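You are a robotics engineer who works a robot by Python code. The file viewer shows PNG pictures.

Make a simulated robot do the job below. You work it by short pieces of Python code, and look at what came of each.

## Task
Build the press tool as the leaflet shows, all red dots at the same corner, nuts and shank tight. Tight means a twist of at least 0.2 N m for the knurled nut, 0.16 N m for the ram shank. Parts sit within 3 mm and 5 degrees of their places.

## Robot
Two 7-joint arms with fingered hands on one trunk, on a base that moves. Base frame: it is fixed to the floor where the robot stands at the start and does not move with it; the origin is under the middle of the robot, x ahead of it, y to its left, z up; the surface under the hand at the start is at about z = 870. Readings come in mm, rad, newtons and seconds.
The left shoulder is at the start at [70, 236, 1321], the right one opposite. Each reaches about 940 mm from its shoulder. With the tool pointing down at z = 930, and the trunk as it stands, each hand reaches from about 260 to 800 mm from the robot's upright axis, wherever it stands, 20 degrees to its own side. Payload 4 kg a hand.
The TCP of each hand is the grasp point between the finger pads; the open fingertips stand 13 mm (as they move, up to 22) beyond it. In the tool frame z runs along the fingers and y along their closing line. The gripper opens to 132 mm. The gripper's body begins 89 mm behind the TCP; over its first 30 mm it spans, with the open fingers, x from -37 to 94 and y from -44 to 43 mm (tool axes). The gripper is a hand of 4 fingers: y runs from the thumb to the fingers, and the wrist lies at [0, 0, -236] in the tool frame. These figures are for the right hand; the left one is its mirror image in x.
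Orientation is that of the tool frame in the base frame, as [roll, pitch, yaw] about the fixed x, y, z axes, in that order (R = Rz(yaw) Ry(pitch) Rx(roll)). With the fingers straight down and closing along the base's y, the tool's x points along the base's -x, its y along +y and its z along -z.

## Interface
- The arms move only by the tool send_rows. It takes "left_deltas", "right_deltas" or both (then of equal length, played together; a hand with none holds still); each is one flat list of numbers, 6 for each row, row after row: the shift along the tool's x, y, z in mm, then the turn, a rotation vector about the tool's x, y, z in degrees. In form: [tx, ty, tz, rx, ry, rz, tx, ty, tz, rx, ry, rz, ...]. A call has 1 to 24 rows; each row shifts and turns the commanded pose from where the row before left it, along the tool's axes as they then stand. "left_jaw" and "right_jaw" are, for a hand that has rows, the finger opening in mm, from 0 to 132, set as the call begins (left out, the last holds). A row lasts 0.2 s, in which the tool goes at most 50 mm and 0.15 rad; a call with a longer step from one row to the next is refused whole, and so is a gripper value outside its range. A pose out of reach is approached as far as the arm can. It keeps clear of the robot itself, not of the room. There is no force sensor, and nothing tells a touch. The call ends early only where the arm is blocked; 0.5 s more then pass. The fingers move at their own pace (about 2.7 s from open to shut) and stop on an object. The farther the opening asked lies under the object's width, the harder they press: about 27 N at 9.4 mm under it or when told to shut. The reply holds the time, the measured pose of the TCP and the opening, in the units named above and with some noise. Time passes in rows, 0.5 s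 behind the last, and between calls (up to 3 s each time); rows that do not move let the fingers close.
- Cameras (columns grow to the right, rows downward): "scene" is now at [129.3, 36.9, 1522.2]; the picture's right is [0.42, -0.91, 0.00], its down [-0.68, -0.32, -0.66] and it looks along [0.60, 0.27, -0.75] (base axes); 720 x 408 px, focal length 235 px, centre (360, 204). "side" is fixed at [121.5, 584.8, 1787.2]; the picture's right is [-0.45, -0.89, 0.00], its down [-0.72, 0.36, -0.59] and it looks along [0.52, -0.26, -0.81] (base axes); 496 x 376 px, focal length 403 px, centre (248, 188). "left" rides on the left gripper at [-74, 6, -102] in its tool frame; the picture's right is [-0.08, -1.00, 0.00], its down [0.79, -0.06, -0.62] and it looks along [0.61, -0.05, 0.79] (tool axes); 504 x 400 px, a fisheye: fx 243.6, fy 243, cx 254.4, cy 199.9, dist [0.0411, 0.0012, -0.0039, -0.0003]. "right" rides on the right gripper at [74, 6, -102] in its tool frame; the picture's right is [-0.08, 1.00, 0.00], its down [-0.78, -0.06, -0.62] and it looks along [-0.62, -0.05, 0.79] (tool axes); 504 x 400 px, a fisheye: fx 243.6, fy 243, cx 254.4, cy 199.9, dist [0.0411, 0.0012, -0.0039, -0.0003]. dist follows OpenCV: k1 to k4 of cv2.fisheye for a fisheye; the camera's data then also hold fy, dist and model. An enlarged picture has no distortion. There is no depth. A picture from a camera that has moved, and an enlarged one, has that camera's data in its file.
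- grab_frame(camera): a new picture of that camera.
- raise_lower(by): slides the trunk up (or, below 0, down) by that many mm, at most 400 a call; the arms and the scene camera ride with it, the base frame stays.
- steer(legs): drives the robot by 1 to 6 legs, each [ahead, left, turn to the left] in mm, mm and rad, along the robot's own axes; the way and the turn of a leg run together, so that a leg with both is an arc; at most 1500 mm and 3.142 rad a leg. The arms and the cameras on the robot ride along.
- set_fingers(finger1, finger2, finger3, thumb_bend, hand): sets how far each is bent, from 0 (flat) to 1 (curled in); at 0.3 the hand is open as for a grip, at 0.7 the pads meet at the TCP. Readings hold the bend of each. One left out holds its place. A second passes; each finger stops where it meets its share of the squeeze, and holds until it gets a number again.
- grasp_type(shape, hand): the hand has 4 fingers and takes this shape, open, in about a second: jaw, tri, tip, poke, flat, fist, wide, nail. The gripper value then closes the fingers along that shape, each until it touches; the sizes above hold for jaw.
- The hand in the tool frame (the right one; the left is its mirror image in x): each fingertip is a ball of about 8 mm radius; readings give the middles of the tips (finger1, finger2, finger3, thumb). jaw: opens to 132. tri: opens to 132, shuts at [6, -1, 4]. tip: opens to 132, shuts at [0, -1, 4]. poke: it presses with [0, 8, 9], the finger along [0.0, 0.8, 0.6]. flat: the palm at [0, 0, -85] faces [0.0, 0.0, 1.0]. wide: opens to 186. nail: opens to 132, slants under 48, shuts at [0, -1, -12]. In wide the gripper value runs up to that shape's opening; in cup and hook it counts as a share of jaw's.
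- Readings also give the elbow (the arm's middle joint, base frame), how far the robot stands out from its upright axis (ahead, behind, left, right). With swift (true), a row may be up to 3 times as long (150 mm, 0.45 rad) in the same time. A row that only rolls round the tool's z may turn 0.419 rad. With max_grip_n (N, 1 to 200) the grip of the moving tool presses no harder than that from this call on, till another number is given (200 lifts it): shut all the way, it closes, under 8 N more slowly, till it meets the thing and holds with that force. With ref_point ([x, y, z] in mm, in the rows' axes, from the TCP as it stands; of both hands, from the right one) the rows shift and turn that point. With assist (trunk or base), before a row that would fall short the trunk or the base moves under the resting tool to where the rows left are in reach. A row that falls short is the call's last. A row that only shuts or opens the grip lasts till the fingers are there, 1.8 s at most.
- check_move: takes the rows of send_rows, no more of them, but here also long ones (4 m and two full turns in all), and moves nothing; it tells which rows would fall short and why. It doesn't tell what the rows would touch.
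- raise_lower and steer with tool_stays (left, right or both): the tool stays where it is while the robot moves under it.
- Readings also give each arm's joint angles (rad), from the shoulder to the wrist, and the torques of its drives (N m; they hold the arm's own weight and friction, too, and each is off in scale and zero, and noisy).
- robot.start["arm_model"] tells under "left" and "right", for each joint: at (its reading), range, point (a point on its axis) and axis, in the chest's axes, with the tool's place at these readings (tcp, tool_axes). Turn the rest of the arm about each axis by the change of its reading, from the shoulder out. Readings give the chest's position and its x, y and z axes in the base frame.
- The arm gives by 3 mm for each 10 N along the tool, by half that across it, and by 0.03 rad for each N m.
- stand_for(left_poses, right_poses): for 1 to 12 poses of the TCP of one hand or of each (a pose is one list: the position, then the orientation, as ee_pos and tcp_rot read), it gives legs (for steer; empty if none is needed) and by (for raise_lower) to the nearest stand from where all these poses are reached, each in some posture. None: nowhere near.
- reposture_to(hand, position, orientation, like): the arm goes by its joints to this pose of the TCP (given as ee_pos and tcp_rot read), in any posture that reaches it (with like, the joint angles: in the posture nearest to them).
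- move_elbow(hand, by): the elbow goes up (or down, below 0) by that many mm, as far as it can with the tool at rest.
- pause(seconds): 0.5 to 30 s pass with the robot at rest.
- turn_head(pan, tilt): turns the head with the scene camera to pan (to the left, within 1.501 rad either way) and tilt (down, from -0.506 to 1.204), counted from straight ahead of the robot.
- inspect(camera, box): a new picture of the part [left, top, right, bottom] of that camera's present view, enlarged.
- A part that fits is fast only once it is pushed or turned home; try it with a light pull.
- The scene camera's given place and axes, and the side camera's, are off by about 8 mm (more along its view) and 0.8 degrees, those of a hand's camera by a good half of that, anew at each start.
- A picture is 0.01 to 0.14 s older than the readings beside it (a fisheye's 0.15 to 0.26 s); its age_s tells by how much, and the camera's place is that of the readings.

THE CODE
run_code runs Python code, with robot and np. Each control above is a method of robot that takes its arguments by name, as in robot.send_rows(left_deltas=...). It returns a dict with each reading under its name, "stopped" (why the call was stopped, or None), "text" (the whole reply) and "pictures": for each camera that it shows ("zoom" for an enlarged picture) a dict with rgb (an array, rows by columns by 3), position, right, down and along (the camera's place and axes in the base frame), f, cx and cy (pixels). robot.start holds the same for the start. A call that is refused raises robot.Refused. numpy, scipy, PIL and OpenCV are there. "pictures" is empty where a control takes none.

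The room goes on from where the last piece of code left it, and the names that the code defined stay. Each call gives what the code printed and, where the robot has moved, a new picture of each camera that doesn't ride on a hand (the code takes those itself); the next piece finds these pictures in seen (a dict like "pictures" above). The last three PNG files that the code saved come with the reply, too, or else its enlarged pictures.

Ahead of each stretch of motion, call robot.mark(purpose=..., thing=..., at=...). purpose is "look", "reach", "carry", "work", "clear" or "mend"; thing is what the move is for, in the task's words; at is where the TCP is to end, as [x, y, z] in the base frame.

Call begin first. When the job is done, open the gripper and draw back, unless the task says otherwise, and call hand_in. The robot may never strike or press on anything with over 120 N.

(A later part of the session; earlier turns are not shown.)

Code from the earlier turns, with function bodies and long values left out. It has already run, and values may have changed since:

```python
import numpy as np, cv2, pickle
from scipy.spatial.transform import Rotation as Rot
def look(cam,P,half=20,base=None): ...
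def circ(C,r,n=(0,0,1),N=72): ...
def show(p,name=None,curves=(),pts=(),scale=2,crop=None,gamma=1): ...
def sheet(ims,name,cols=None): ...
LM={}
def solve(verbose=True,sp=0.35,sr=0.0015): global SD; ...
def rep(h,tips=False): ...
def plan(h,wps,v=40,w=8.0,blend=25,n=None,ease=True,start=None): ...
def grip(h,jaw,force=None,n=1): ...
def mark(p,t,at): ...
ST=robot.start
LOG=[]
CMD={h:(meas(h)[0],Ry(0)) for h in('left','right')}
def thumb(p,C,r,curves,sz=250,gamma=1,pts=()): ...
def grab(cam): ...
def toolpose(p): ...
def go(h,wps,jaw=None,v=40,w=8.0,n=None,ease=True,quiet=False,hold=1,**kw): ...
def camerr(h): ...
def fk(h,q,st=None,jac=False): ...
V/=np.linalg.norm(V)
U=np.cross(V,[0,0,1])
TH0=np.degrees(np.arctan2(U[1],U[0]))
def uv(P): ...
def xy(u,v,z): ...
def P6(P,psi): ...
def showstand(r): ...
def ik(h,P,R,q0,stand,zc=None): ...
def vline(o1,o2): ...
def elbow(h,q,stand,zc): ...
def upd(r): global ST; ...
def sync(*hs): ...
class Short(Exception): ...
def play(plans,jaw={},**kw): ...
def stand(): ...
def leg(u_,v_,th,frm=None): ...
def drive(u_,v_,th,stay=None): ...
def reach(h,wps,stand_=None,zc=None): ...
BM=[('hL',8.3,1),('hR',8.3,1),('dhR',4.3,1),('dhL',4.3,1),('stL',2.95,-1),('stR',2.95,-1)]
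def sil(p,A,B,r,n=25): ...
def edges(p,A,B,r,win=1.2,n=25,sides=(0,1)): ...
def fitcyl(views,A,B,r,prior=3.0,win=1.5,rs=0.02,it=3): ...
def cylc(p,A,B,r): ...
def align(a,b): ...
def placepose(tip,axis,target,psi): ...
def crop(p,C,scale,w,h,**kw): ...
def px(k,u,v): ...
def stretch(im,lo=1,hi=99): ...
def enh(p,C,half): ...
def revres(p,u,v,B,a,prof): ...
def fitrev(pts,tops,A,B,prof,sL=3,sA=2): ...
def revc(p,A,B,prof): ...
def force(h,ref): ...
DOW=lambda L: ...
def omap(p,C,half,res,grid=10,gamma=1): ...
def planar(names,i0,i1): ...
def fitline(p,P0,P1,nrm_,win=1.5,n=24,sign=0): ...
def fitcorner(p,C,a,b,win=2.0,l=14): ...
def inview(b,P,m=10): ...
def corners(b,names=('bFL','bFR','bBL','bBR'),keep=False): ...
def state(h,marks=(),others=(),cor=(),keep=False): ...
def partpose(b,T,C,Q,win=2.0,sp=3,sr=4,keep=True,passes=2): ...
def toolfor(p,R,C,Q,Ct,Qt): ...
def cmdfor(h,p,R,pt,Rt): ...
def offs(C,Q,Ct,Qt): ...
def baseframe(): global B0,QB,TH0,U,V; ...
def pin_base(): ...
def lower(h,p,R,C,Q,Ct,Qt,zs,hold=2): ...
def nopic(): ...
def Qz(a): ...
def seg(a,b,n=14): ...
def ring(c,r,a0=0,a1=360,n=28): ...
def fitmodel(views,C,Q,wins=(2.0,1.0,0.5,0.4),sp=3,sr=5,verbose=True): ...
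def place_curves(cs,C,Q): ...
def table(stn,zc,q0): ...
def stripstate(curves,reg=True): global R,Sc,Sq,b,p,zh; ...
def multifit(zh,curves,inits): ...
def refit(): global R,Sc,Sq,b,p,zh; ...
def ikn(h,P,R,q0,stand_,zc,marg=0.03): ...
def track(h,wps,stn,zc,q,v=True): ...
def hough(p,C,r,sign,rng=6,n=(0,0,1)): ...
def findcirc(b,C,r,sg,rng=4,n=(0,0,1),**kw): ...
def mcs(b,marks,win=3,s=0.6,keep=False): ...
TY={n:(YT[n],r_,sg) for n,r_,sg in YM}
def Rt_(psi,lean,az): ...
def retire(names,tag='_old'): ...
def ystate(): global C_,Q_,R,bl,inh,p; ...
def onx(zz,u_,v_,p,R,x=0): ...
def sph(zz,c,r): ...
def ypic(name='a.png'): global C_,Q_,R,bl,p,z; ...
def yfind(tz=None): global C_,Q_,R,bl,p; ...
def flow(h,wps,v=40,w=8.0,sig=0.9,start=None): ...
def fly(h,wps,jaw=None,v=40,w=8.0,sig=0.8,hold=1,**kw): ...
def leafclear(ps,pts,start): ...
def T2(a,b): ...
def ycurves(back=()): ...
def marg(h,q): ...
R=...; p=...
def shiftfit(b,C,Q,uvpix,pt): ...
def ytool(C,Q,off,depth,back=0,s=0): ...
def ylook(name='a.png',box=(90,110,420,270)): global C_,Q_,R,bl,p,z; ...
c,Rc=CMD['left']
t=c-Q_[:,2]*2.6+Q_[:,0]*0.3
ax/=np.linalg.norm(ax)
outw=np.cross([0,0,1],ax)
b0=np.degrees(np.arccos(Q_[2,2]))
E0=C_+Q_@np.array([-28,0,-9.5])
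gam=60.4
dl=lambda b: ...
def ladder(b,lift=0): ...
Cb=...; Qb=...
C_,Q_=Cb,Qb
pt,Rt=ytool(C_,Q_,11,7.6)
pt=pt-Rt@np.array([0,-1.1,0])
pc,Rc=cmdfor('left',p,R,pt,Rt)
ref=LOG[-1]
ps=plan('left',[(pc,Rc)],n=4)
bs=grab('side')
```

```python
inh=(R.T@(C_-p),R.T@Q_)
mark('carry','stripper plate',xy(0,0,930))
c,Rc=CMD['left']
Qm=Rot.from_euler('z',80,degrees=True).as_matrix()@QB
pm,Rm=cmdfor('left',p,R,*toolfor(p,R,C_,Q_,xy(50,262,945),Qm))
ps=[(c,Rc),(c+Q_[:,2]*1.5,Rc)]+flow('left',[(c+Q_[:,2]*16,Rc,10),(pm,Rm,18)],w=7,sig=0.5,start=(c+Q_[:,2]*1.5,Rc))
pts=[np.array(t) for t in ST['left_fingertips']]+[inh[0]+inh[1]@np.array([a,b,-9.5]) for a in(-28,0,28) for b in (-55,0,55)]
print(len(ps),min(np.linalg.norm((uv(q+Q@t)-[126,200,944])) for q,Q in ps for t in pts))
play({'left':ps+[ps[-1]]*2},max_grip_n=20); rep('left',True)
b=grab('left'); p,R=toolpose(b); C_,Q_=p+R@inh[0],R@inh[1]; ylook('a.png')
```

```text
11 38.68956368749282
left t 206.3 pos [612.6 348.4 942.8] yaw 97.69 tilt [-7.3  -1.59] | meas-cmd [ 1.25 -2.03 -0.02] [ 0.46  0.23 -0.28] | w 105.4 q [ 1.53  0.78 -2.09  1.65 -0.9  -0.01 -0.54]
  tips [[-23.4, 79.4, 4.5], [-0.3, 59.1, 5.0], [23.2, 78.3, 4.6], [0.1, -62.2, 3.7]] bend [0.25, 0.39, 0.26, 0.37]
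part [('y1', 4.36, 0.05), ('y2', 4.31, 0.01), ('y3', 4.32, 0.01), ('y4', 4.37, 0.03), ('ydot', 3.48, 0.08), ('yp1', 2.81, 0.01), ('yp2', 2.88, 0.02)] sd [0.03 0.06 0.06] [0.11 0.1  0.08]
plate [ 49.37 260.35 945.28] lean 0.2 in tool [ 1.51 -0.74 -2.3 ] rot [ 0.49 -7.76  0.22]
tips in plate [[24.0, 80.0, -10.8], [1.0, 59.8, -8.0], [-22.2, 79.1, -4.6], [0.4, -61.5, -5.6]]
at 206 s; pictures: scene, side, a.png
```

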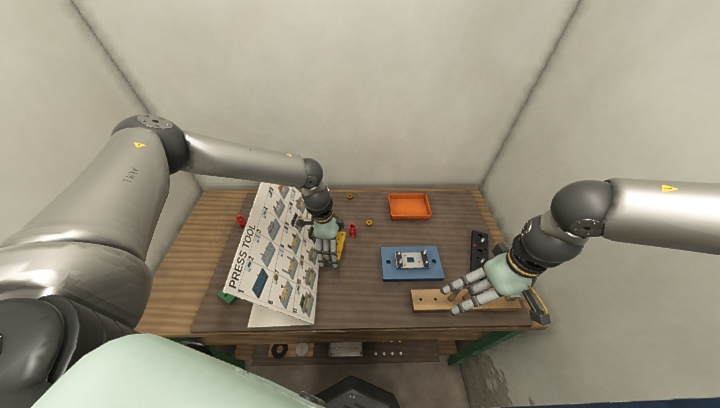

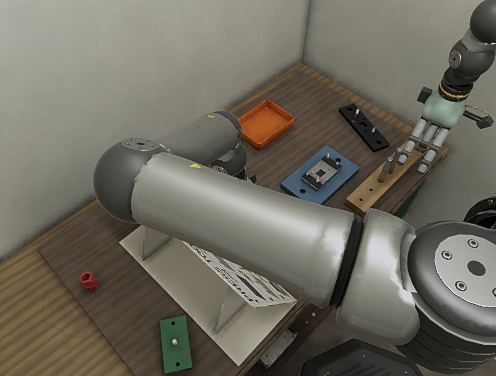

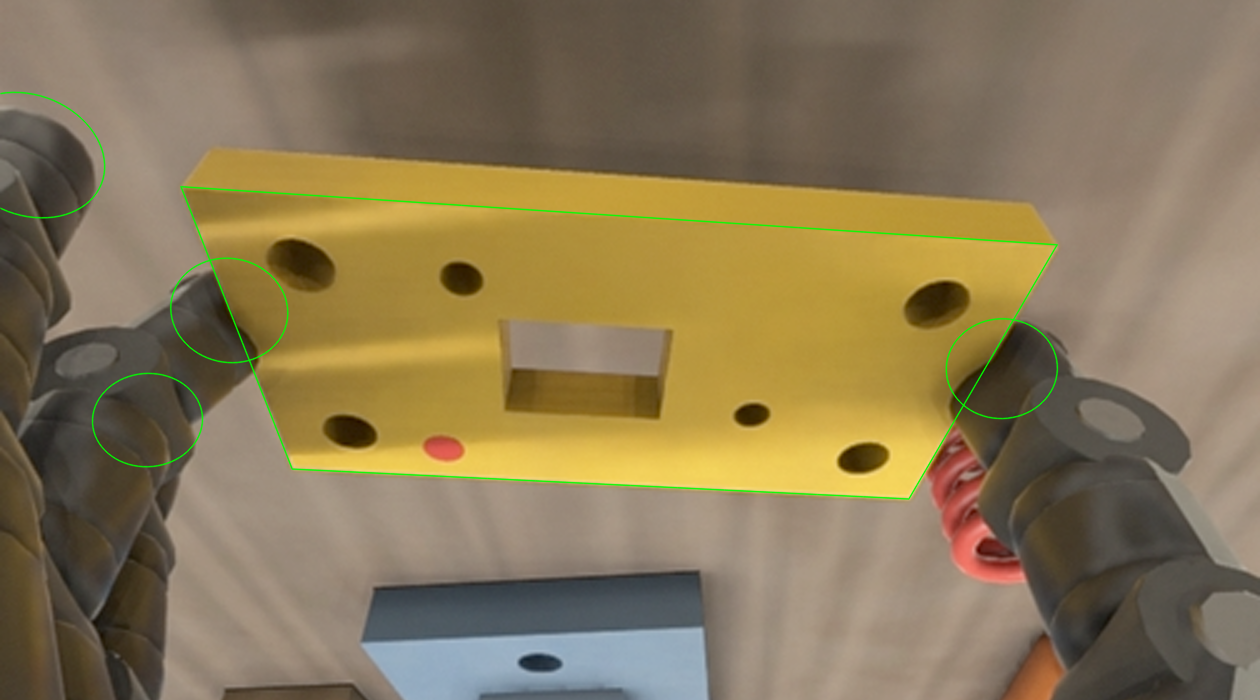

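```python
inh=(R.T@(C_-p),R.T@Q_)
Qz_=lambda a:Rot.from_euler('z',a,degrees=True).as_matrix()@QB
f_=lambda P_,a:cmdfor('left',p,R,*toolfor(p,R,C_,Q_,P_,Qz_(a)))
wps=[f_(xy(30,200,990),62),f_(xy(3,25,992),5),(*f_(xy(0,0,970),0),18)]
ps=flow('left',wps,36,8,0.6); print(len(ps))
pts=[np.array(t) for t in ST['left_fingertips']]+[inh[0]+inh[1]@np.array([a,b,-9.5]) for a in(-28,0,28) for b in (-55,0,55)]
print(min(np.linalg.norm((uv(q+Q@t)-[126,200,944])) for q,Q in ps for t in pts))
play({'left':ps+[ps[-1]]*3}); rep('left',True)
bl,p,R=state('left',[('hL',8.3,1),('hR',8.3,1),('stR',2.95,-1),('stL',2.95,-1)],cor=('bFL','bBL','bFR','bBR'))
C_,Q_=partpose(bl,TY,p+R@inh[0],R@inh[1],keep=False,win=3); print('in tool',R.T@(C_-p)); YT_=xy(0,0,906.26+29.5); offs(C_,Q_,YT_,QB)
show(bl,'a.png',scale=2,gamma=0.8,curves=[circ(LM[n],r) for n,r,_ in BM],pts=[LM[n] for n in ('bFL','bBL','bFR','bBR')])
```

```text
14
36.068753621453496
left t 210.4 pos [646.1  84.7 966.3] yaw 18.00 tilt [-3.07  7.5 ] | meas-cmd [-0.98 -2.88 -1.24] [ 0.22 -0.01 -0.15] | w 105.4 q [ 1.59 -0.07 -2.24  1.06 -0.96  0.47 -1.55]
  tips [[-23.4, 79.4, 4.5], [-0.3, 59.1, 5.0], [23.2, 78.3, 4.6], [0.1, -62.2, 3.7]] bend [0.25, 0.39, 0.26, 0.37]
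left hL(-0.3,0.9) hR(-0.2,1.3) ~stR(2.8,-2.0) ~stL(1.2,1.8)
left ~bFL(0.7,2.1) bBL(-0.4,0.9) ~bFR(2.4,0.2) bBR(-0.7,1.3)
true [646.4   83.95 966.41] uv [ -1.14  -0.21 966.41] true-read [ 0.3  -0.75  0.11] rot [ 0.11 -0.09  0.03] cam [-68.76   3.07 -94.59]
part [('y1', 4.39, 0.03), ('y2', 4.35, 0.03), ('y3', 4.41, 0.01), ('y4', 4.4, 0.05), ('ydot', 3.48, 0.08), ('yp1', 2.92, 0.02), ('yp2', 2.91, 0.01)] sd [0.06 0.04 0.06] [0.1  0.11 0.08]
in tool [ 1.49 -0.83 -2.33]
part off: u -2.30 v -1.02 z 33.18 | about u -0.09 v -0.05 z 0.09
at 210 s; pictures: scene, side, a.png
```

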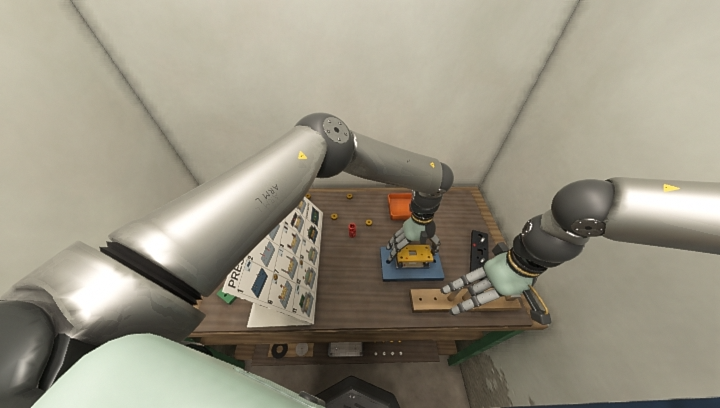

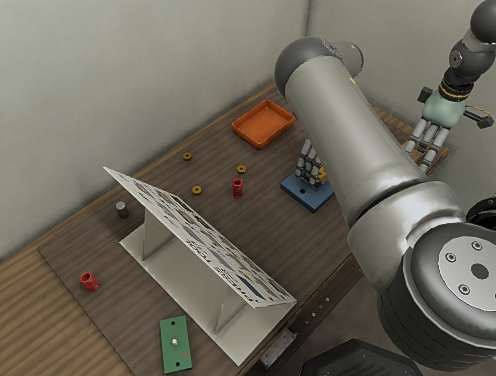

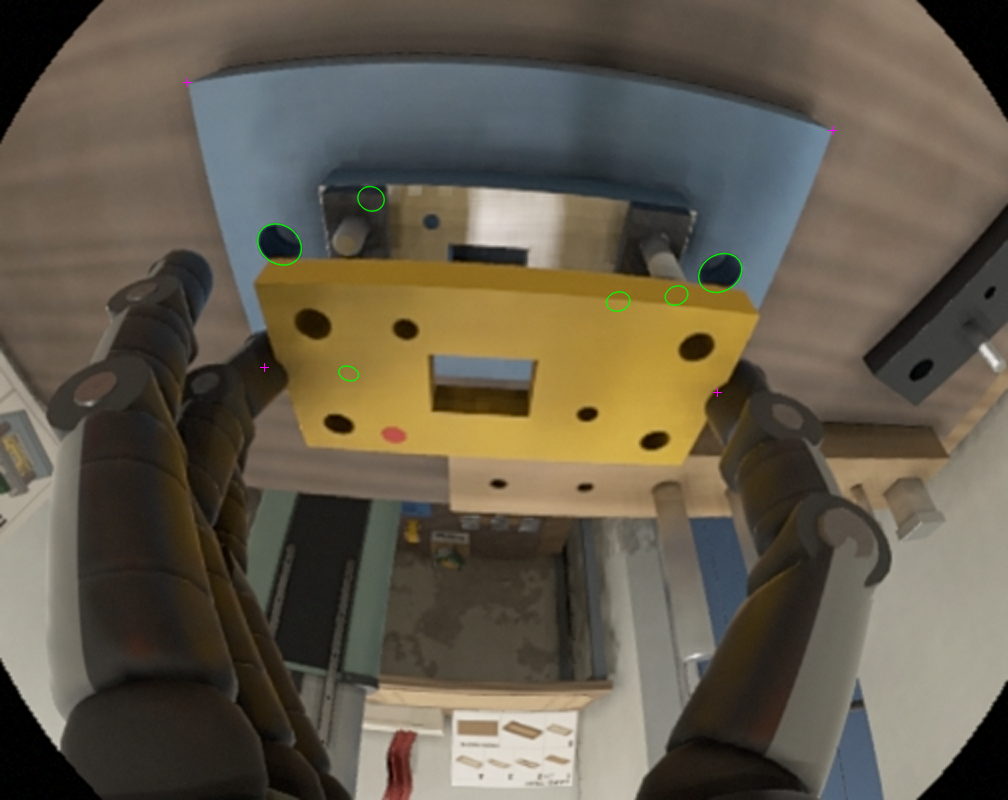

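```python
ZB=906.26
def ymeas(cor=('bBL','bBR')):
    global bl,p,R,C_,Q_,inh
    bl,p,R=state('left',[('hL',8.3,1),('hR',8.3,1)],cor=cor)
    C_,Q_=partpose(bl,TY,p+R@inh[0],R@inh[1],keep=False,win=2.5); inh=(R.T@(C_-p),R.T@Q_); print('in tool',inh[0],'bottom at +%.1f'%(C_[2]-9.5-ZB)); offs(C_,Q_,YT_,QB)
lower('left',p,R,C_,Q_,YT_,QB,[ZB+9.5+50,ZB+9.5+47],hold=2); ymeas()
zc=look('scene',YT_,60); show(zc,'a.png',scale=2)
```

```text
left t 211.3 pos [647.3  87.5 960.7] yaw 17.99 tilt [-3.03  7.39] | meas-cmd [-1.64 -1.76 -0.66] [ 0.18 -0.2  -0.06] | w 105.4 q [ 1.58 -0.07 -2.25  1.04 -0.95  0.47 -1.57]
force [ 0.63 -0.92 -2.5 ]
left ~hL(-1.1,0.7) ~hR(-0.8,-0.0)
left bBL(-0.7,0.9) bBR(-0.7,-0.1)
true [647.8   87.15 960.32] uv [  1.18   2.4  960.32] true-read [ 0.5  -0.35 -0.38] rot [0.05 0.06 0.03] cam [-68.9    2.96 -94.42]
part [('y1', 4.41, 0.03), ('y2', 4.37, 0.03), ('y3', 4.41, 0.01), ('y4', 4.39, 0.04), ('ydot', 3.48, 0.08), ('yp1', 2.91, 0.01), ('yp2', 2.91, 0.01)] sd [0.06 0.04 0.06] [0.1  0.11 0.08]
in tool [ 1.37 -0.95 -2.18] bottom at +46.9
part off: u 0.13 v 1.47 z 26.91 | about u -0.08 v 0.00 z 0.11
at 211 s; pictures: scene, side, a.png
```

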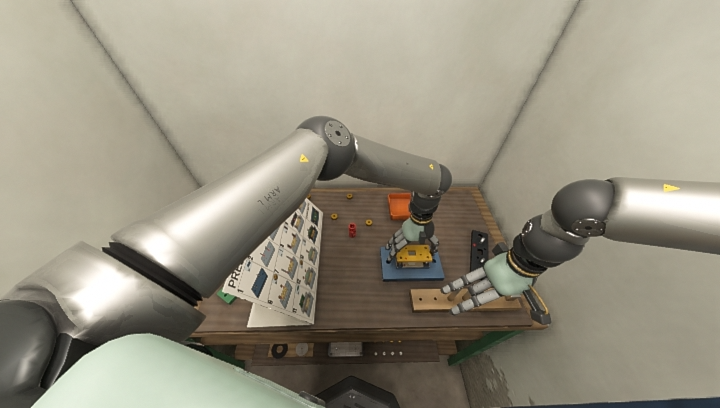

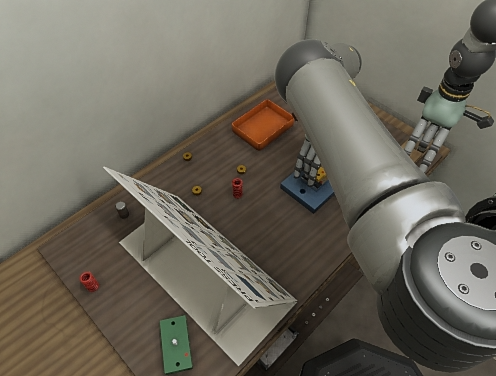

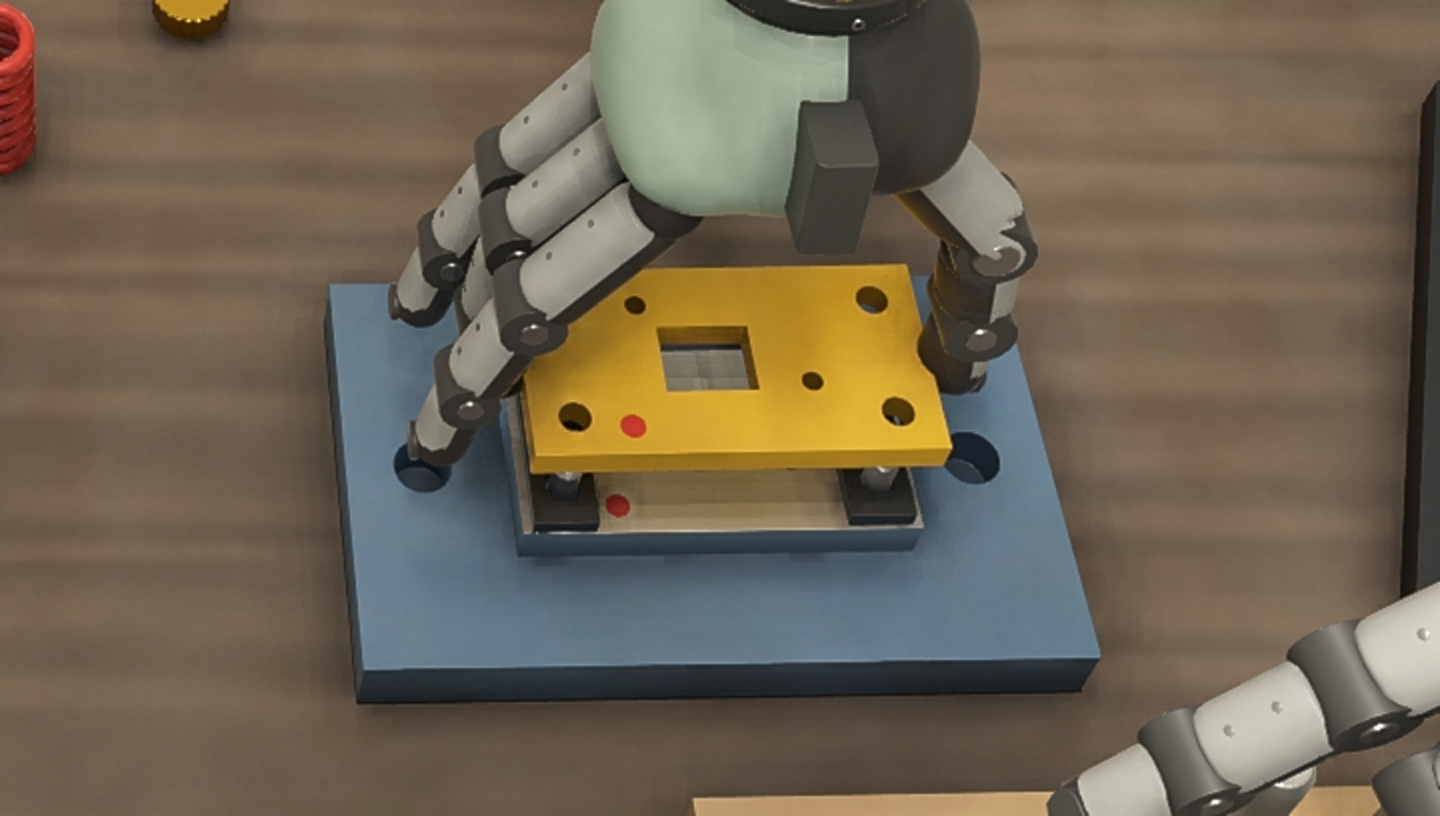

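```python
def ycross():
    bc=grab('scene'); mcs(bc,[('hR',8.3,1)]); corners(bc); solve(False)
    out=[]
    for n in ('y1','y3','y4','ydot','yp2'):
        t,r_,sg=TY[n]; P_=C_+Q_@t; zz,C2,r2,inl=findcirc(bc,P_,r_ if n!='yp2' else 2.85,sg,3); out.append((n,((C2-P_)@QB)[:2].round(2).tolist(),round(r2,2),round(inl,2)))
    print(out)
ycross(); nopic()
```

```text
scene hR(-0.2,0.4)
scene ~bFL(-0.7,0.2) ~bFR(-0.6,0.2) ~bBL(-0.4,0.5) ~bBR(-0.8,2.2)
[('y1', [0.72, 0.02], 4.26, 0.77), ('y3', [0.86, 0.13], 4.28, 0.76), ('y4', [0.75, 0.07], 4.22, 0.67), ('ydot', [0.84, 0.1], 3.32, 0.8), ('yp2', [0.71, 0.1], 2.8, 0.73)]
at 211 s; pictures: n.png
```

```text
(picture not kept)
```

```python
C_=C_+0.25*U
lower('left',p,R,C_,Q_,YT_,QB,[ZB+9.5+46.9,ZB+9.5+45,ZB+9.5+42,ZB+9.5+39],hold=2); ymeas(); ycross()
zc=look('scene',YT_,60); show(zc,'a.png',scale=2,crop=(300,150,1150,650))
```

```text
left t 213.0 pos [647.5  86.5 951.8] yaw 17.98 tilt [-2.97  7.59] | meas-cmd [-1.54 -1.25 -1.65] [ 0.16 -0.02  0.04] | w 105.4 q [ 1.52 -0.08 -2.22  0.97 -0.99  0.44 -1.62]
force [-1.11  0.32  1.31]
left ~hL(-0.2,0.9) ~hR(-0.2,1.3)
left bBL(-0.2,0.6) bBR(-0.6,1.4)
true [647.89  85.77 952.16] uv [  0.84   1.05 952.16] true-read [ 0.39 -0.73  0.36] rot [-0.02 -0.01  0.04] cam [-68.91   2.81 -94.57]
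part [('y1', 4.39, 0.03), ('y2', 4.36, 0.03), ('y3', 4.39, 0.01), ('y4', 4.4, 0.04), ('ydot', 3.48, 0.09), ('yp1', 2.91, 0.01), ('yp2', 2.91, 0.01)] sd [0.06 0.04 0.06] [0.1  0.11 0.08]
in tool [ 1.37 -1.12 -2.28] bottom at +38.9
part off: u -0.19 v -0.04 z 18.86 | about u -0.06 v 0.13 z 0.12
scene hR(-0.2,0.4)
scene ~bFL(-0.1,0.4) ~bFR(-0.5,0.1) ~bBL(-0.4,0.1) ~bBR(-2.6,-4.4)
[('y1', [-0.4, 0.23], 4.29, 0.83), ('y3', [-0.3, 0.34], 4.29, 0.78), ('y4', [-0.27, 0.3], 4.22, 0.76), ('ydot', [-0.23, 0.21], 3.34, 0.8), ('yp2', [-0.39, 0.2], 2.63, 0.81)]
at 213 s; pictures: scene, side, a.png
```

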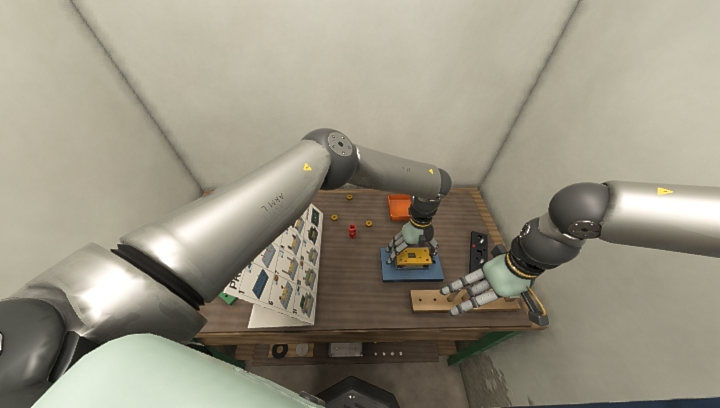

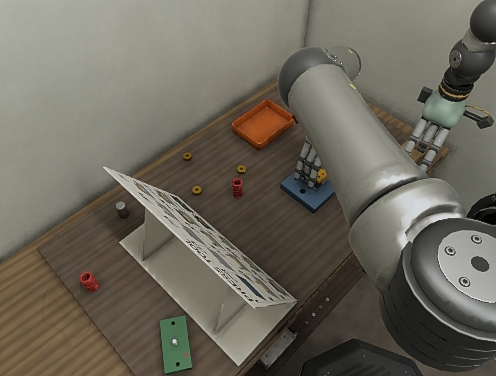

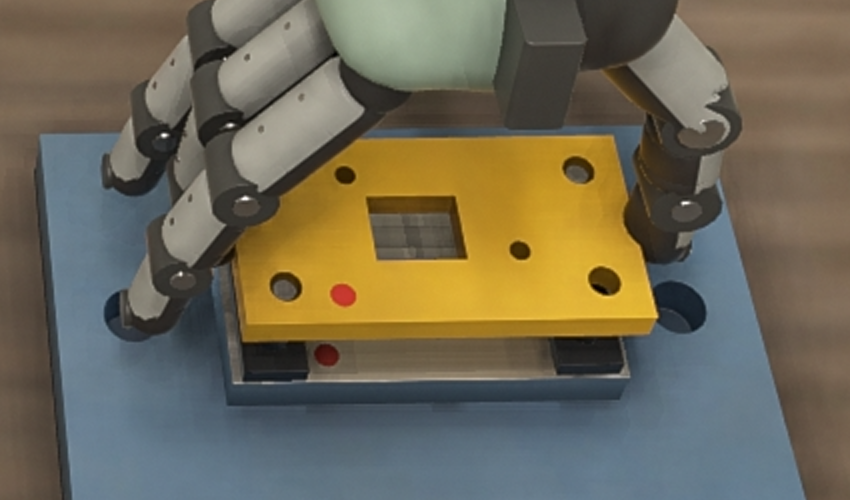

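```python
C_=C_-0.1*U+0.1*V
lower('left',p,R,C_,Q_,YT_,QB,[ZB+9.5+h_ for h_ in (36,33,31,29,27,25.5)],hold=1); ymeas()
zc=look('scene',YT_,60); show(zc,'a.png',scale=2,crop=(300,150,1150,650))
```

```text
left t 214.5 pos [648.5  85.3 942.4] yaw 17.94 tilt [-3.06  7.5 ] | meas-cmd [-0.84 -2.49  2.31] [-0.03 -0.01  0.11] | w 105.8 q [ 1.5  -0.1  -2.24  0.93 -0.98  0.46 -1.64]
force [  3.62  -1.05 -12.11]
left ~hL(0.4,-0.3) ~hR(-0.1,0.2)
left bBL(0.1,-0.7) bBR(-0.4,0.1)
true [648.7   85.53 942.81] uv [  1.53   0.57 942.81] true-read [0.2  0.23 0.41] rot [0.03 0.04 0.03] cam [-68.94   2.85 -94.68]
part [('y1', 4.53, 0.02), ('y2', 4.39, 0.04), ('y4', 4.4, 0.03), ('ydot', 3.48, 0.07), ('yp1', 2.91, 0.01), ('yp2', 2.91, 0.02)] sd [0.08 0.04 0.08] [0.11 0.15 0.1 ]
in tool [ 1.53 -0.91 -3.21] bottom at +30.4
part off: u 0.46 v -0.30 z 10.45 | about u 0.02 v 0.22 z -0.01
at 215 s; pictures: scene, side, a.png
```

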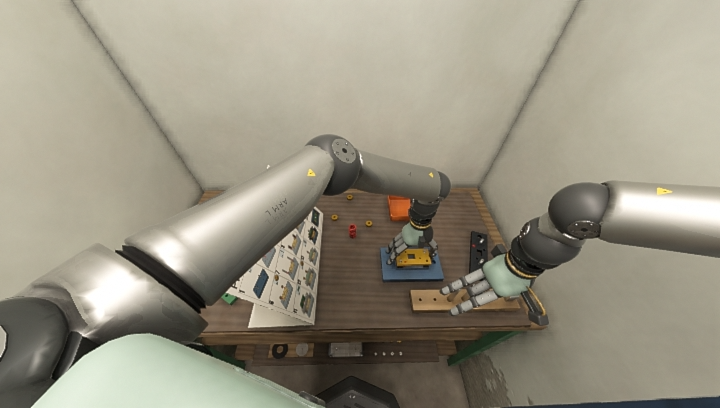

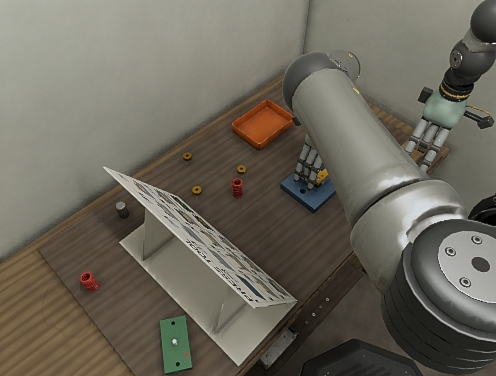

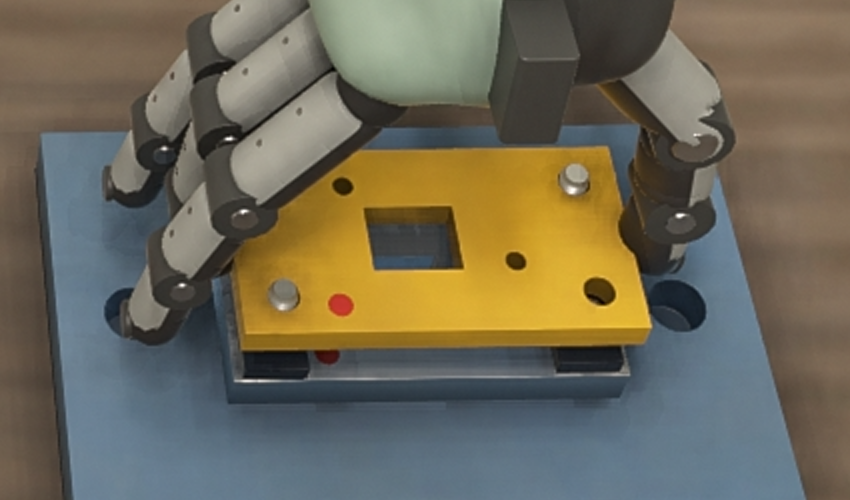

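```python
mark('work','stripper plate',xy(0,0,932))
c,Rc=CMD['left']; ref=LOG[-2]
d=-0.55*U+0.4*V; e=d/np.linalg.norm(d); n_=np.cross([0,0,1],e); zz=np.array([0,0,1.])
ps=[(c+3.2*zz+d*0.8,Rc),(c+3.2*zz+d*1.7,Rc),(c+2.8*zz+d*1.3+0.6*n_,Rc),(c+2.5*zz+d*1.3-0.6*n_,Rc),(c+1.5*zz+d,Rc),(c+0*zz+d,Rc),(c+0*zz+d,Rc)]
play({'left':ps}); rep('left'); print(force('left',ref)); ymeas(); nopic()
```

```text
left t 216.0 pos [648.1  85.7 942.4] yaw 17.94 tilt [-3.06  7.5 ] | meas-cmd [-0.59 -2.3   2.31] [-0.03 -0.01  0.11] | w 105.6 q [ 1.5  -0.1  -2.23  0.94 -0.98  0.45 -1.63]
[-0.98  0.74 -9.48]
left ~hL(0.0,-0.1) ~hR(-0.0,0.0)
left bBL(-0.1,-0.4) bBR(-0.4,0.2)
true [648.38  85.79 942.68] uv [  1.32   0.92 942.68] true-read [0.28 0.09 0.28] rot [0.02 0.02 0.04] cam [-68.98   2.86 -94.75]
part [('y1', 4.54, 0.02), ('y2', 4.39, 0.08), ('y4', 4.39, 0.04), ('ydot', 3.48, 0.07), ('yp1', 2.92, 0.02), ('yp2', 2.91, 0.02)] sd [0.08 0.04 0.09] [0.11 0.15 0.1 ]
in tool [ 1.33 -1.23 -3.32] bottom at +30.4
part off: u 0.46 v -0.27 z 10.41 | about u 0.04 v 0.22 z -0.03
at 216 s; pictures: scene, side, n.png
```

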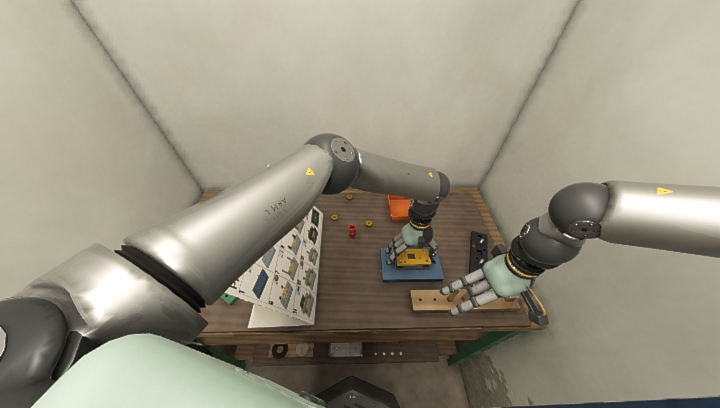

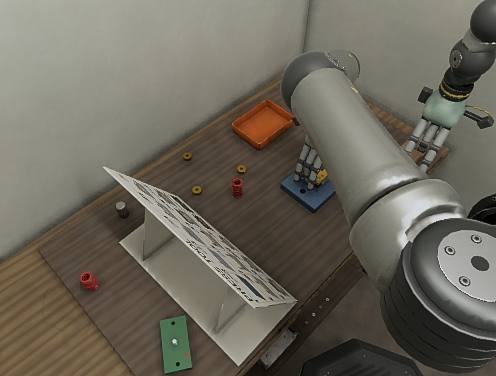

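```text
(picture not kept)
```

```python
c,Rc=CMD['left']; ref=LOG[-3]
e=-0.46*U+0.27*V; e/=np.linalg.norm(e)
ps=[(c+3.3*zz+e*k,Rc) for k in (0.3,0.7,1.1,1.5)]; ps+=[ps[-1]]*1
play({'left':ps}); rep('left'); print(force('left',ref)); ymeas(); nopic()
```

```text
left t 217.1 pos [647.9  87.2 943.9] yaw 17.98 tilt [-2.96  7.53] | meas-cmd [ 0.67 -1.12  0.51] [0.08 0.03 0.16] | w 105.8 q [ 1.5  -0.09 -2.23  0.95 -0.98  0.44 -1.63]
[-0.68  1.12 -1.41]
left ~hL(-0.9,1.5) ~hR(0.1,-1.1)
left bBL(-0.1,2.1) bBR(0.9,-1.1)
true [647.33  86.65 942.41] uv [  0.58   2.06 942.41] true-read [-0.57 -0.55 -1.49] rot [-0.02  0.07 -0.01] cam [-68.93   2.79 -94.47]
part [('y2', 4.33, 0.05), ('y4', 4.39, 0.04), ('ydot', 3.48, 0.05), ('yp1', 2.91, 0.03), ('yp2', 2.91, 0.02)] sd [0.1  0.04 0.11] [0.14 0.17 0.12]
in tool [ 1.33 -1.47 -2.39] bottom at +29.2
part off: u -0.40 v 0.62 z 9.22 | about u -0.07 v -1.13 z -0.07
at 217 s; pictures: scene, side, n.png
```

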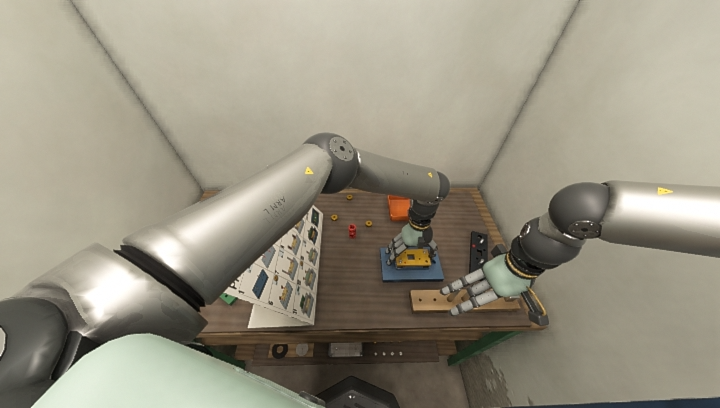

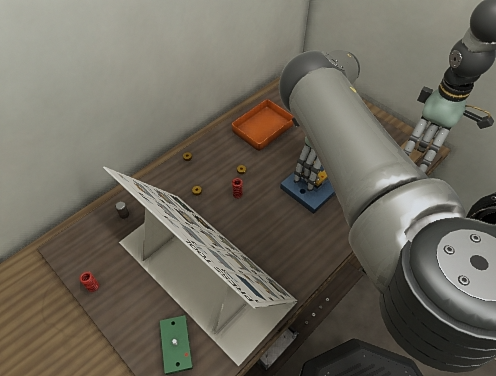

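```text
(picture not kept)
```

```python
ycross()
ims=[]
for n in ('y1','y2','y3','y4'):
    P_=C_+Q_@TY[n][0]; zl=look('left',P_,10,bl); ims.append(thumb(zl,P_,6,[circ(P_,4.35)],sz=300,gamma=0.8))
bc=grab('scene')
for n in ('y1','y2','y3','y4'):
    P_=C_+Q_@TY[n][0]; zl=look('scene',P_,10,bc); ims.append(thumb(zl,P_,6,[],sz=300,gamma=0.8))
sheet(ims,'a.png',4)
show(bl,'b.png',scale=2,gamma=0.8,curves=[circ(LM[n],r) for n,r,_ in BM],pts=[LM[n] for n in ('bFL','bBL','bFR','bBR')],crop=(0,0,1008,550))
print(uv(LM['stL']),uv(LM['stR']))
```

```text
scene hR(-0.2,0.2)
scene ~bFL(0.0,0.3) ~bFR(-0.5,0.1) ~bBL(-0.4,-0.0) ~bBR(0.2,-1.3)
[('y1', [-0.25, -0.22], 4.58, 0.5), ('y3', [-1.94, 0.35], 4.18, 0.36), ('y4', [-0.06, -0.06], 4.34, 0.74), ('ydot', [-0.14, -0.14], 3.38, 0.8), ('yp2', [-0.12, -0.09], 2.7, 0.71)]
[-17.    43.01 951.45] [ 17.01 -43.04 951.47]
at 217 s; pictures: a.png, b.png
```

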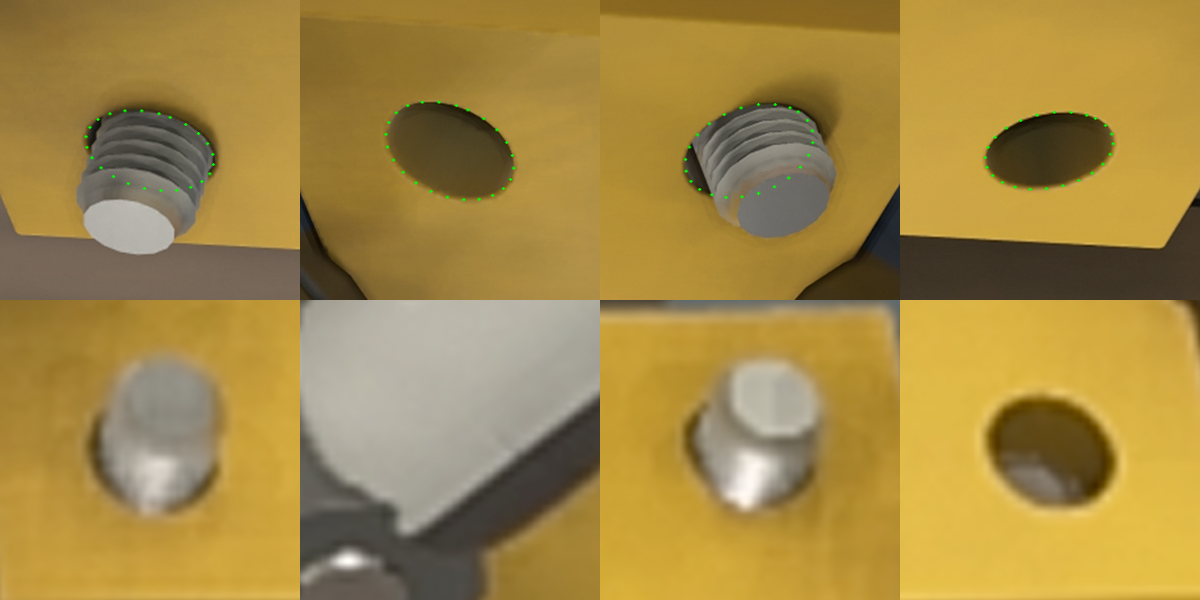

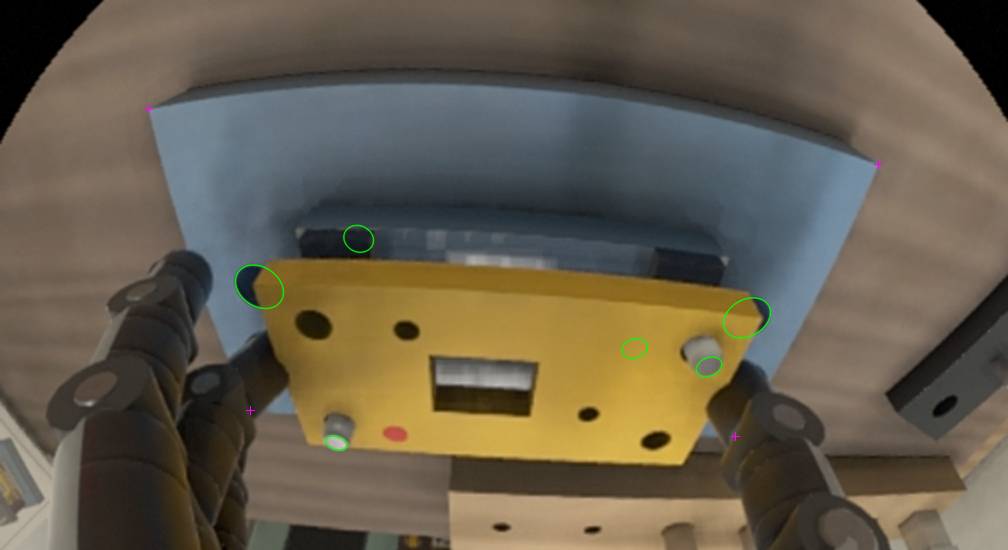

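```python
def ymeas(cor=('bBL','bBR')):
    global bl,p,R,C_,Q_,inh
    bl,p,R=state('left',[('stL',2.95,0),('stR',2.95,0)],cor=cor)
    C_,Q_=partpose(bl,{k:v for k,v in TY.items() if k not in('y1','y3')},p+R@inh[0],R@inh[1],keep=False,win=2.5); inh=(R.T@(C_-p),R.T@Q_); print('in tool',inh[0],'bottom at +%.1f'%(C_[2]-9.5-ZB)); offs(C_,Q_,YT_,QB)
    print('holes',[(n,((C_+Q_@np.array([a,b,-9.5])-xy(a,b,ZB))@QB).round(2).tolist()) for n,a,b in (('stL',-17,43.05),('stR',17,-43.05),('dL',17,43.05),('dR',-17,-43.05))])
ymeas()
c,Rc=CMD['left']; e=0.45*U-0.89*V
ps=[(c+e*k-zz*dz,Rc) for k,dz in ((0.4,0),(0.8,0.3),(1.1,0.8),(1.2,1.5),(1.2,3),(1.2,3))]
play({'left':ps}); rep('left'); print(force('left',ref)); ymeas(); nopic()
```

```text
left stL(-0.2,0.3) stR(0.0,0.1)
left bBL(-0.0,0.2) bBR(0.0,-0.1)
true [647.29  86.49 942.26] uv [  0.49   1.92 942.26] true-read [-0.61 -0.71 -1.64] rot [ 0.01  0.02 -0.01] cam [-68.72   2.71 -94.43]
part [('y2', 4.35, 0.04), ('y4', 4.4, 0.04), ('ydot', 3.48, 0.04), ('yp1', 2.91, 0.03), ('yp2', 2.91, 0.02)] sd [0.1  0.04 0.1 ] [0.14 0.17 0.12]
in tool [ 1.44 -1.53 -2.3 ] bottom at +29.0
part off: u -0.61 v 0.42 z 8.99 | about u -0.08 v -1.24 z -0.04
holes [('stL', [-0.37, 0.42, 28.57]), ('stR', [-0.44, 0.4, 29.42]), ('dL', [-0.38, 0.4, 29.3]), ('dR', [-0.43, 0.42, 28.68])]
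left t 218.4 pos [647.6  86.  938.7] yaw 17.92 tilt [-2.98  7.65] | meas-cmd [-0.47 -1.47 -1.69] [0.05 0.13 0.1 ] | w 105.9 q [ 1.49 -0.1  -2.23  0.93 -0.98  0.45 -1.63]
[-0.34 -0.94 -1.31]
left stL(2.3,-0.4) stR(1.2,1.1)
left bBL(0.8,-1.2) bBR(-0.1,1.1)
true [647.44  86.21 939.97] uv [  0.55   1.61 939.97] true-read [-0.16  0.21  1.27] rot [ 0.16 -0.09  0.02] cam [-68.67   2.82 -94.66]
part [('y2', 4.33, 0.05), ('y4', 4.39, 0.04), ('ydot', 3.48, 0.05), ('yp1', 2.92, 0.04), ('yp2', 2.9, 0.02)] sd [0.1  0.04 0.1 ] [0.14 0.18 0.12]
in tool [ 1.41 -1.33 -2.39] bottom at +26.8
part off: u -0.51 v 0.30 z 6.78 | about u 0.06 v 0.09 z -0.08
holes [('stL', [-0.47, 0.34, 26.85]), ('stR', [-0.58, 0.29, 26.71]), ('dL', [-0.47, 0.29, 26.79]), ('dR', [-0.58, 0.34, 26.76])]
at 218 s; pictures: scene, side, n.png
```

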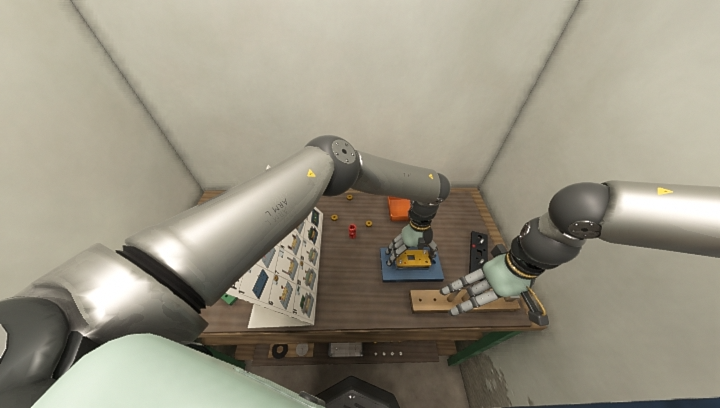

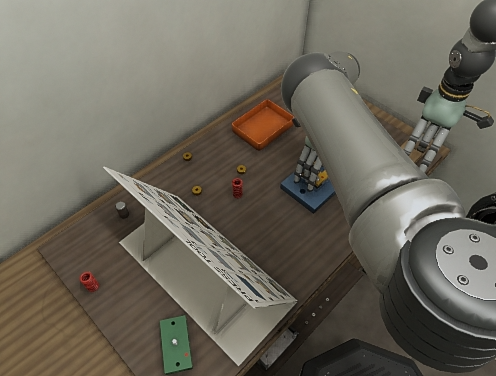

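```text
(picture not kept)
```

```python
c,Rc=CMD['left']; ref=LOG[-1]
ps=[(c-zz*dz+0.15*U,Rc) for dz in (2,4.5,7,8.5,9,9)]
play({'left':ps}); rep('left'); print(force('left',ref)); ymeas()
zc=look('scene',YT_,60); show(zc,'a.png',scale=2,crop=(300,150,1150,650))
```

```text
left t 219.7 pos [647.7  84.6 934.4] yaw 17.93 tilt [-3.    7.52] | meas-cmd [-0.52 -2.92  3.01] [0.03 0.01 0.11] | w 105.8 q [ 1.45 -0.1  -2.18  0.87 -1.02  0.41 -1.7 ]
[ 1.8   0.27 -7.03]
left stL(-2.5,-0.7) stR(-1.1,-2.1)
left bBL(-1.0,0.3) bBR(0.0,-2.1)
true [647.9   85.33 933.21] uv [  0.71   0.64 933.21] true-read [ 0.2   0.73 -1.19] rot [ 0.17 -0.01  0.03] cam [-68.73   2.94 -94.5 ]
part [('y2', 4.47, 0.01), ('y4', 4.44, 0.02), ('ydot', 3.48, 0.02), ('yp1', 2.91, 0.01), ('yp2', 2.91, 0.02)] sd [0.09 0.04 0.1 ] [0.13 0.18 0.12]
in tool [ 1.44 -1.06 -2.86] bottom at +20.5
part off: u -0.32 v -0.41 z 0.49 | about u 0.13 v 0.01 z -0.04
holes [('stL', [-0.29, -0.37, 20.59]), ('stR', [-0.35, -0.4, 20.39]), ('dL', [-0.29, -0.4, 20.58]), ('dR', [-0.35, -0.37, 20.4])]
at 220 s; pictures: scene, side, a.png
```

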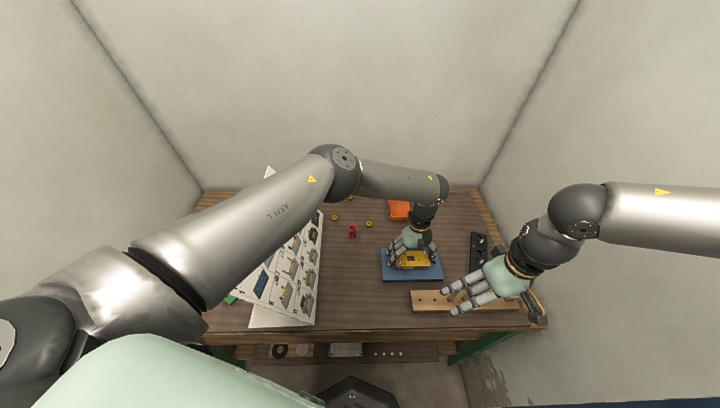

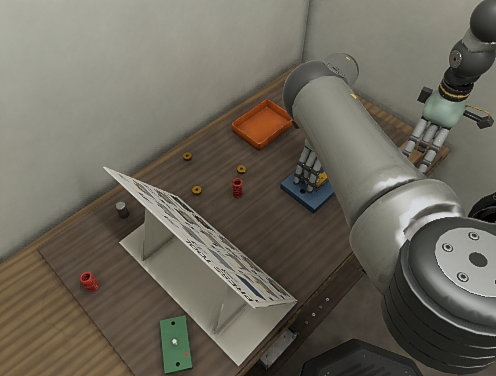

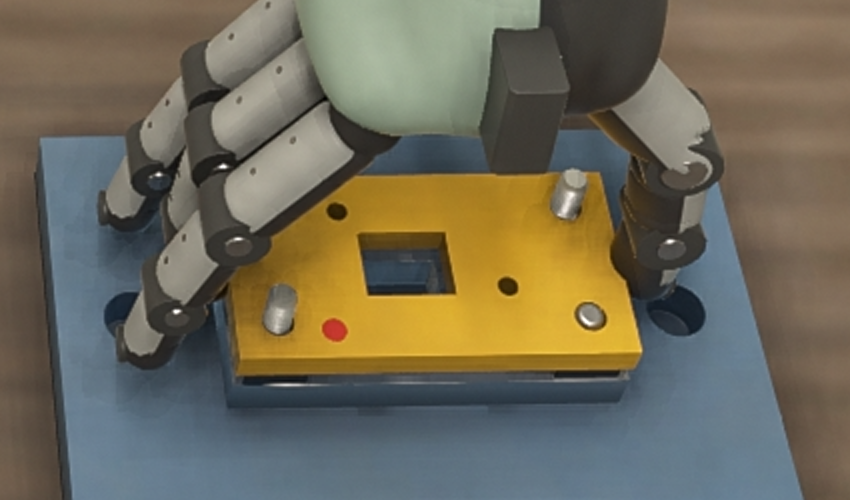

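```python
print(ST['chest position'],ST['trunk travel left (down, up)'],stand())
bc=grab('scene'); bs=grab('side'); mcs(bc,[('hR',8.3,1)]); solve(False)
print([k for k in LM])
for n in ('N3','N2'):
    if n in LM: print(n,uv(LM[n]))
for zc_ in (1420,1370,1330):
    print(zc_); reach('left',[(xy(177,136,950),TH0+235),(xy(177,136,896),TH0+235),(xy(210,275,896),TH0+235),(xy(-17,43,960),TH0+235),(xy(17,-43,960),TH0+235),(xy(17,-43,948),TH0+235)],zc=zc_)
nopic()
```

```text
[81.4, 119.2, 1437.6] [-914.0, 26.0] [-530.3   208.43  -20.22]
scene hR(-0.2,0.2)
['N1', 'N2', 'N3', 'N4', 'bBL', 'bBR', 'bFL', 'bFR', 'd1', 'd2', 'dhL', 'dhR', 'die1', 'die2', 'die3', 'die4', 'diedot', 'diep1', 'diep2', 'g1', 'g2', 'gc1', 'gc2', 'gdot', 'gs', 'hL', 'hR', 'kFL', 'kFR', 'kNL', 'kNR', 'kdot', 'khF', 'khN', 'kpF', 'kpN', 'ksF', 'ksN', 'p1', 'p2', 'pu1', 'pu2', 'rBL', 'rFL', 's1a', 's1b', 's2a', 's2b', 'shank', 'sp1', 'sp2', 'stL', 'stR', 'y1', 'y2', 'y3', 'y4', 'ydot', 'yp1', 'yp2', 'bFLb', 'bFRb', 'gc2b', 'rFLb', 'stLf', 'stRf', 'y1_old', 'y2_old', 'y3_old', 'y4_old', 'ydot_old', 'yp1_old', 'yp2_old']
N3 [176.54 135.78 898.17]
N2 [209.13 273.59 898.17]
1420
   [177. 136. 950.] [ 1.78  0.06 -2.55  1.41 -0.74  0.01 -2.98] miss 151.4 elbow [ -60.  287. 1466.]
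   [177. 136. 896.] [ 1.66  0.04 -2.55  1.31 -0.73 -0.03 -2.98] miss 158.3 elbow [ -59.  282. 1423.]
   [210. 275. 896.] [ 1.64  0.22 -2.55  1.44 -0.87 -0.26 -2.98] miss 190.7 elbow [ -43.  340. 1418.]
   [-17.  43. 960.] [ 1.89 -0.19 -2.55  1.6  -0.61  0.18 -2.98] miss 59.2 elbow [-105.  214. 1502.]
   [ 17. -43. 960.] [ 1.82 -0.28 -2.55  1.32 -0.58  0.3  -2.98] miss 70.7 elbow [-119.  187. 1476.]
   [ 17. -43. 948.] [ 1.79 -0.28 -2.55  1.31 -0.58  0.28 -2.98] miss 73.2 elbow [-117.  186. 1467.]
1370
   [177. 136. 950.] [ 1.89  0.07 -2.55  1.48 -0.75  0.07 -2.98] miss 146.7 elbow [ -66.  293. 1454.]
   [177. 136. 896.] [ 1.77  0.05 -2.55  1.4  -0.74  0.01 -2.98] miss 151.9 elbow [ -60.  287. 1412.]
   [210. 275. 896.] [ 1.75  0.23 -2.55  1.54 -0.91 -0.23 -2.98] miss 186.1 elbow [ -43.  347. 1405.]
   [-17.  43. 960.] [ 2.03 -0.18 -2.55  1.67 -0.56  0.27 -2.98] miss 51.4 elbow [-116.  221. 1495.]
   [ 17. -43. 960.] [ 1.94 -0.27 -2.55  1.37 -0.54  0.4  -2.98] miss 61.4 elbow [-126.  191. 1464.]
   [ 17. -43. 948.] [ 1.91 -0.28 -2.55  1.36 -0.55  0.37 -2.98] miss 63.5 elbow [-124.  190. 1456.]
1330
   [177. 136. 950.] [ 1.98  0.08 -2.55  1.53 -0.75  0.12 -2.98] miss 143.9 elbow [ -73.  300. 1443.]
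   [177. 136. 896.] [ 1.86  0.06 -2.55  1.46 -0.75  0.05 -2.98] miss 147.8 elbow [ -64.  291. 1403.]
   [210. 275. 896.] [ 1.84  0.25 -2.55  1.61 -0.93 -0.21 -2.98] miss 183.4 elbow [ -47.  353. 1395.]
   [-17.  43. 960.] [ 2.13 -0.17 -2.55  1.7  -0.52  0.35 -2.98] miss 46.4 elbow [-129.  229. 1487.]
   [ 17. -43. 960.] [ 2.03 -0.27 -2.55  1.4  -0.51  0.47 -2.98] miss 55.1 elbow [-135.  196. 1453.]
   [ 17. -43. 948.] [ 2.   -0.27 -2.55  1.39 -0.52  0.45 -2.98] miss 56.9 elbow [-132.  194. 1445.]
at 220 s; pictures: n.png
```

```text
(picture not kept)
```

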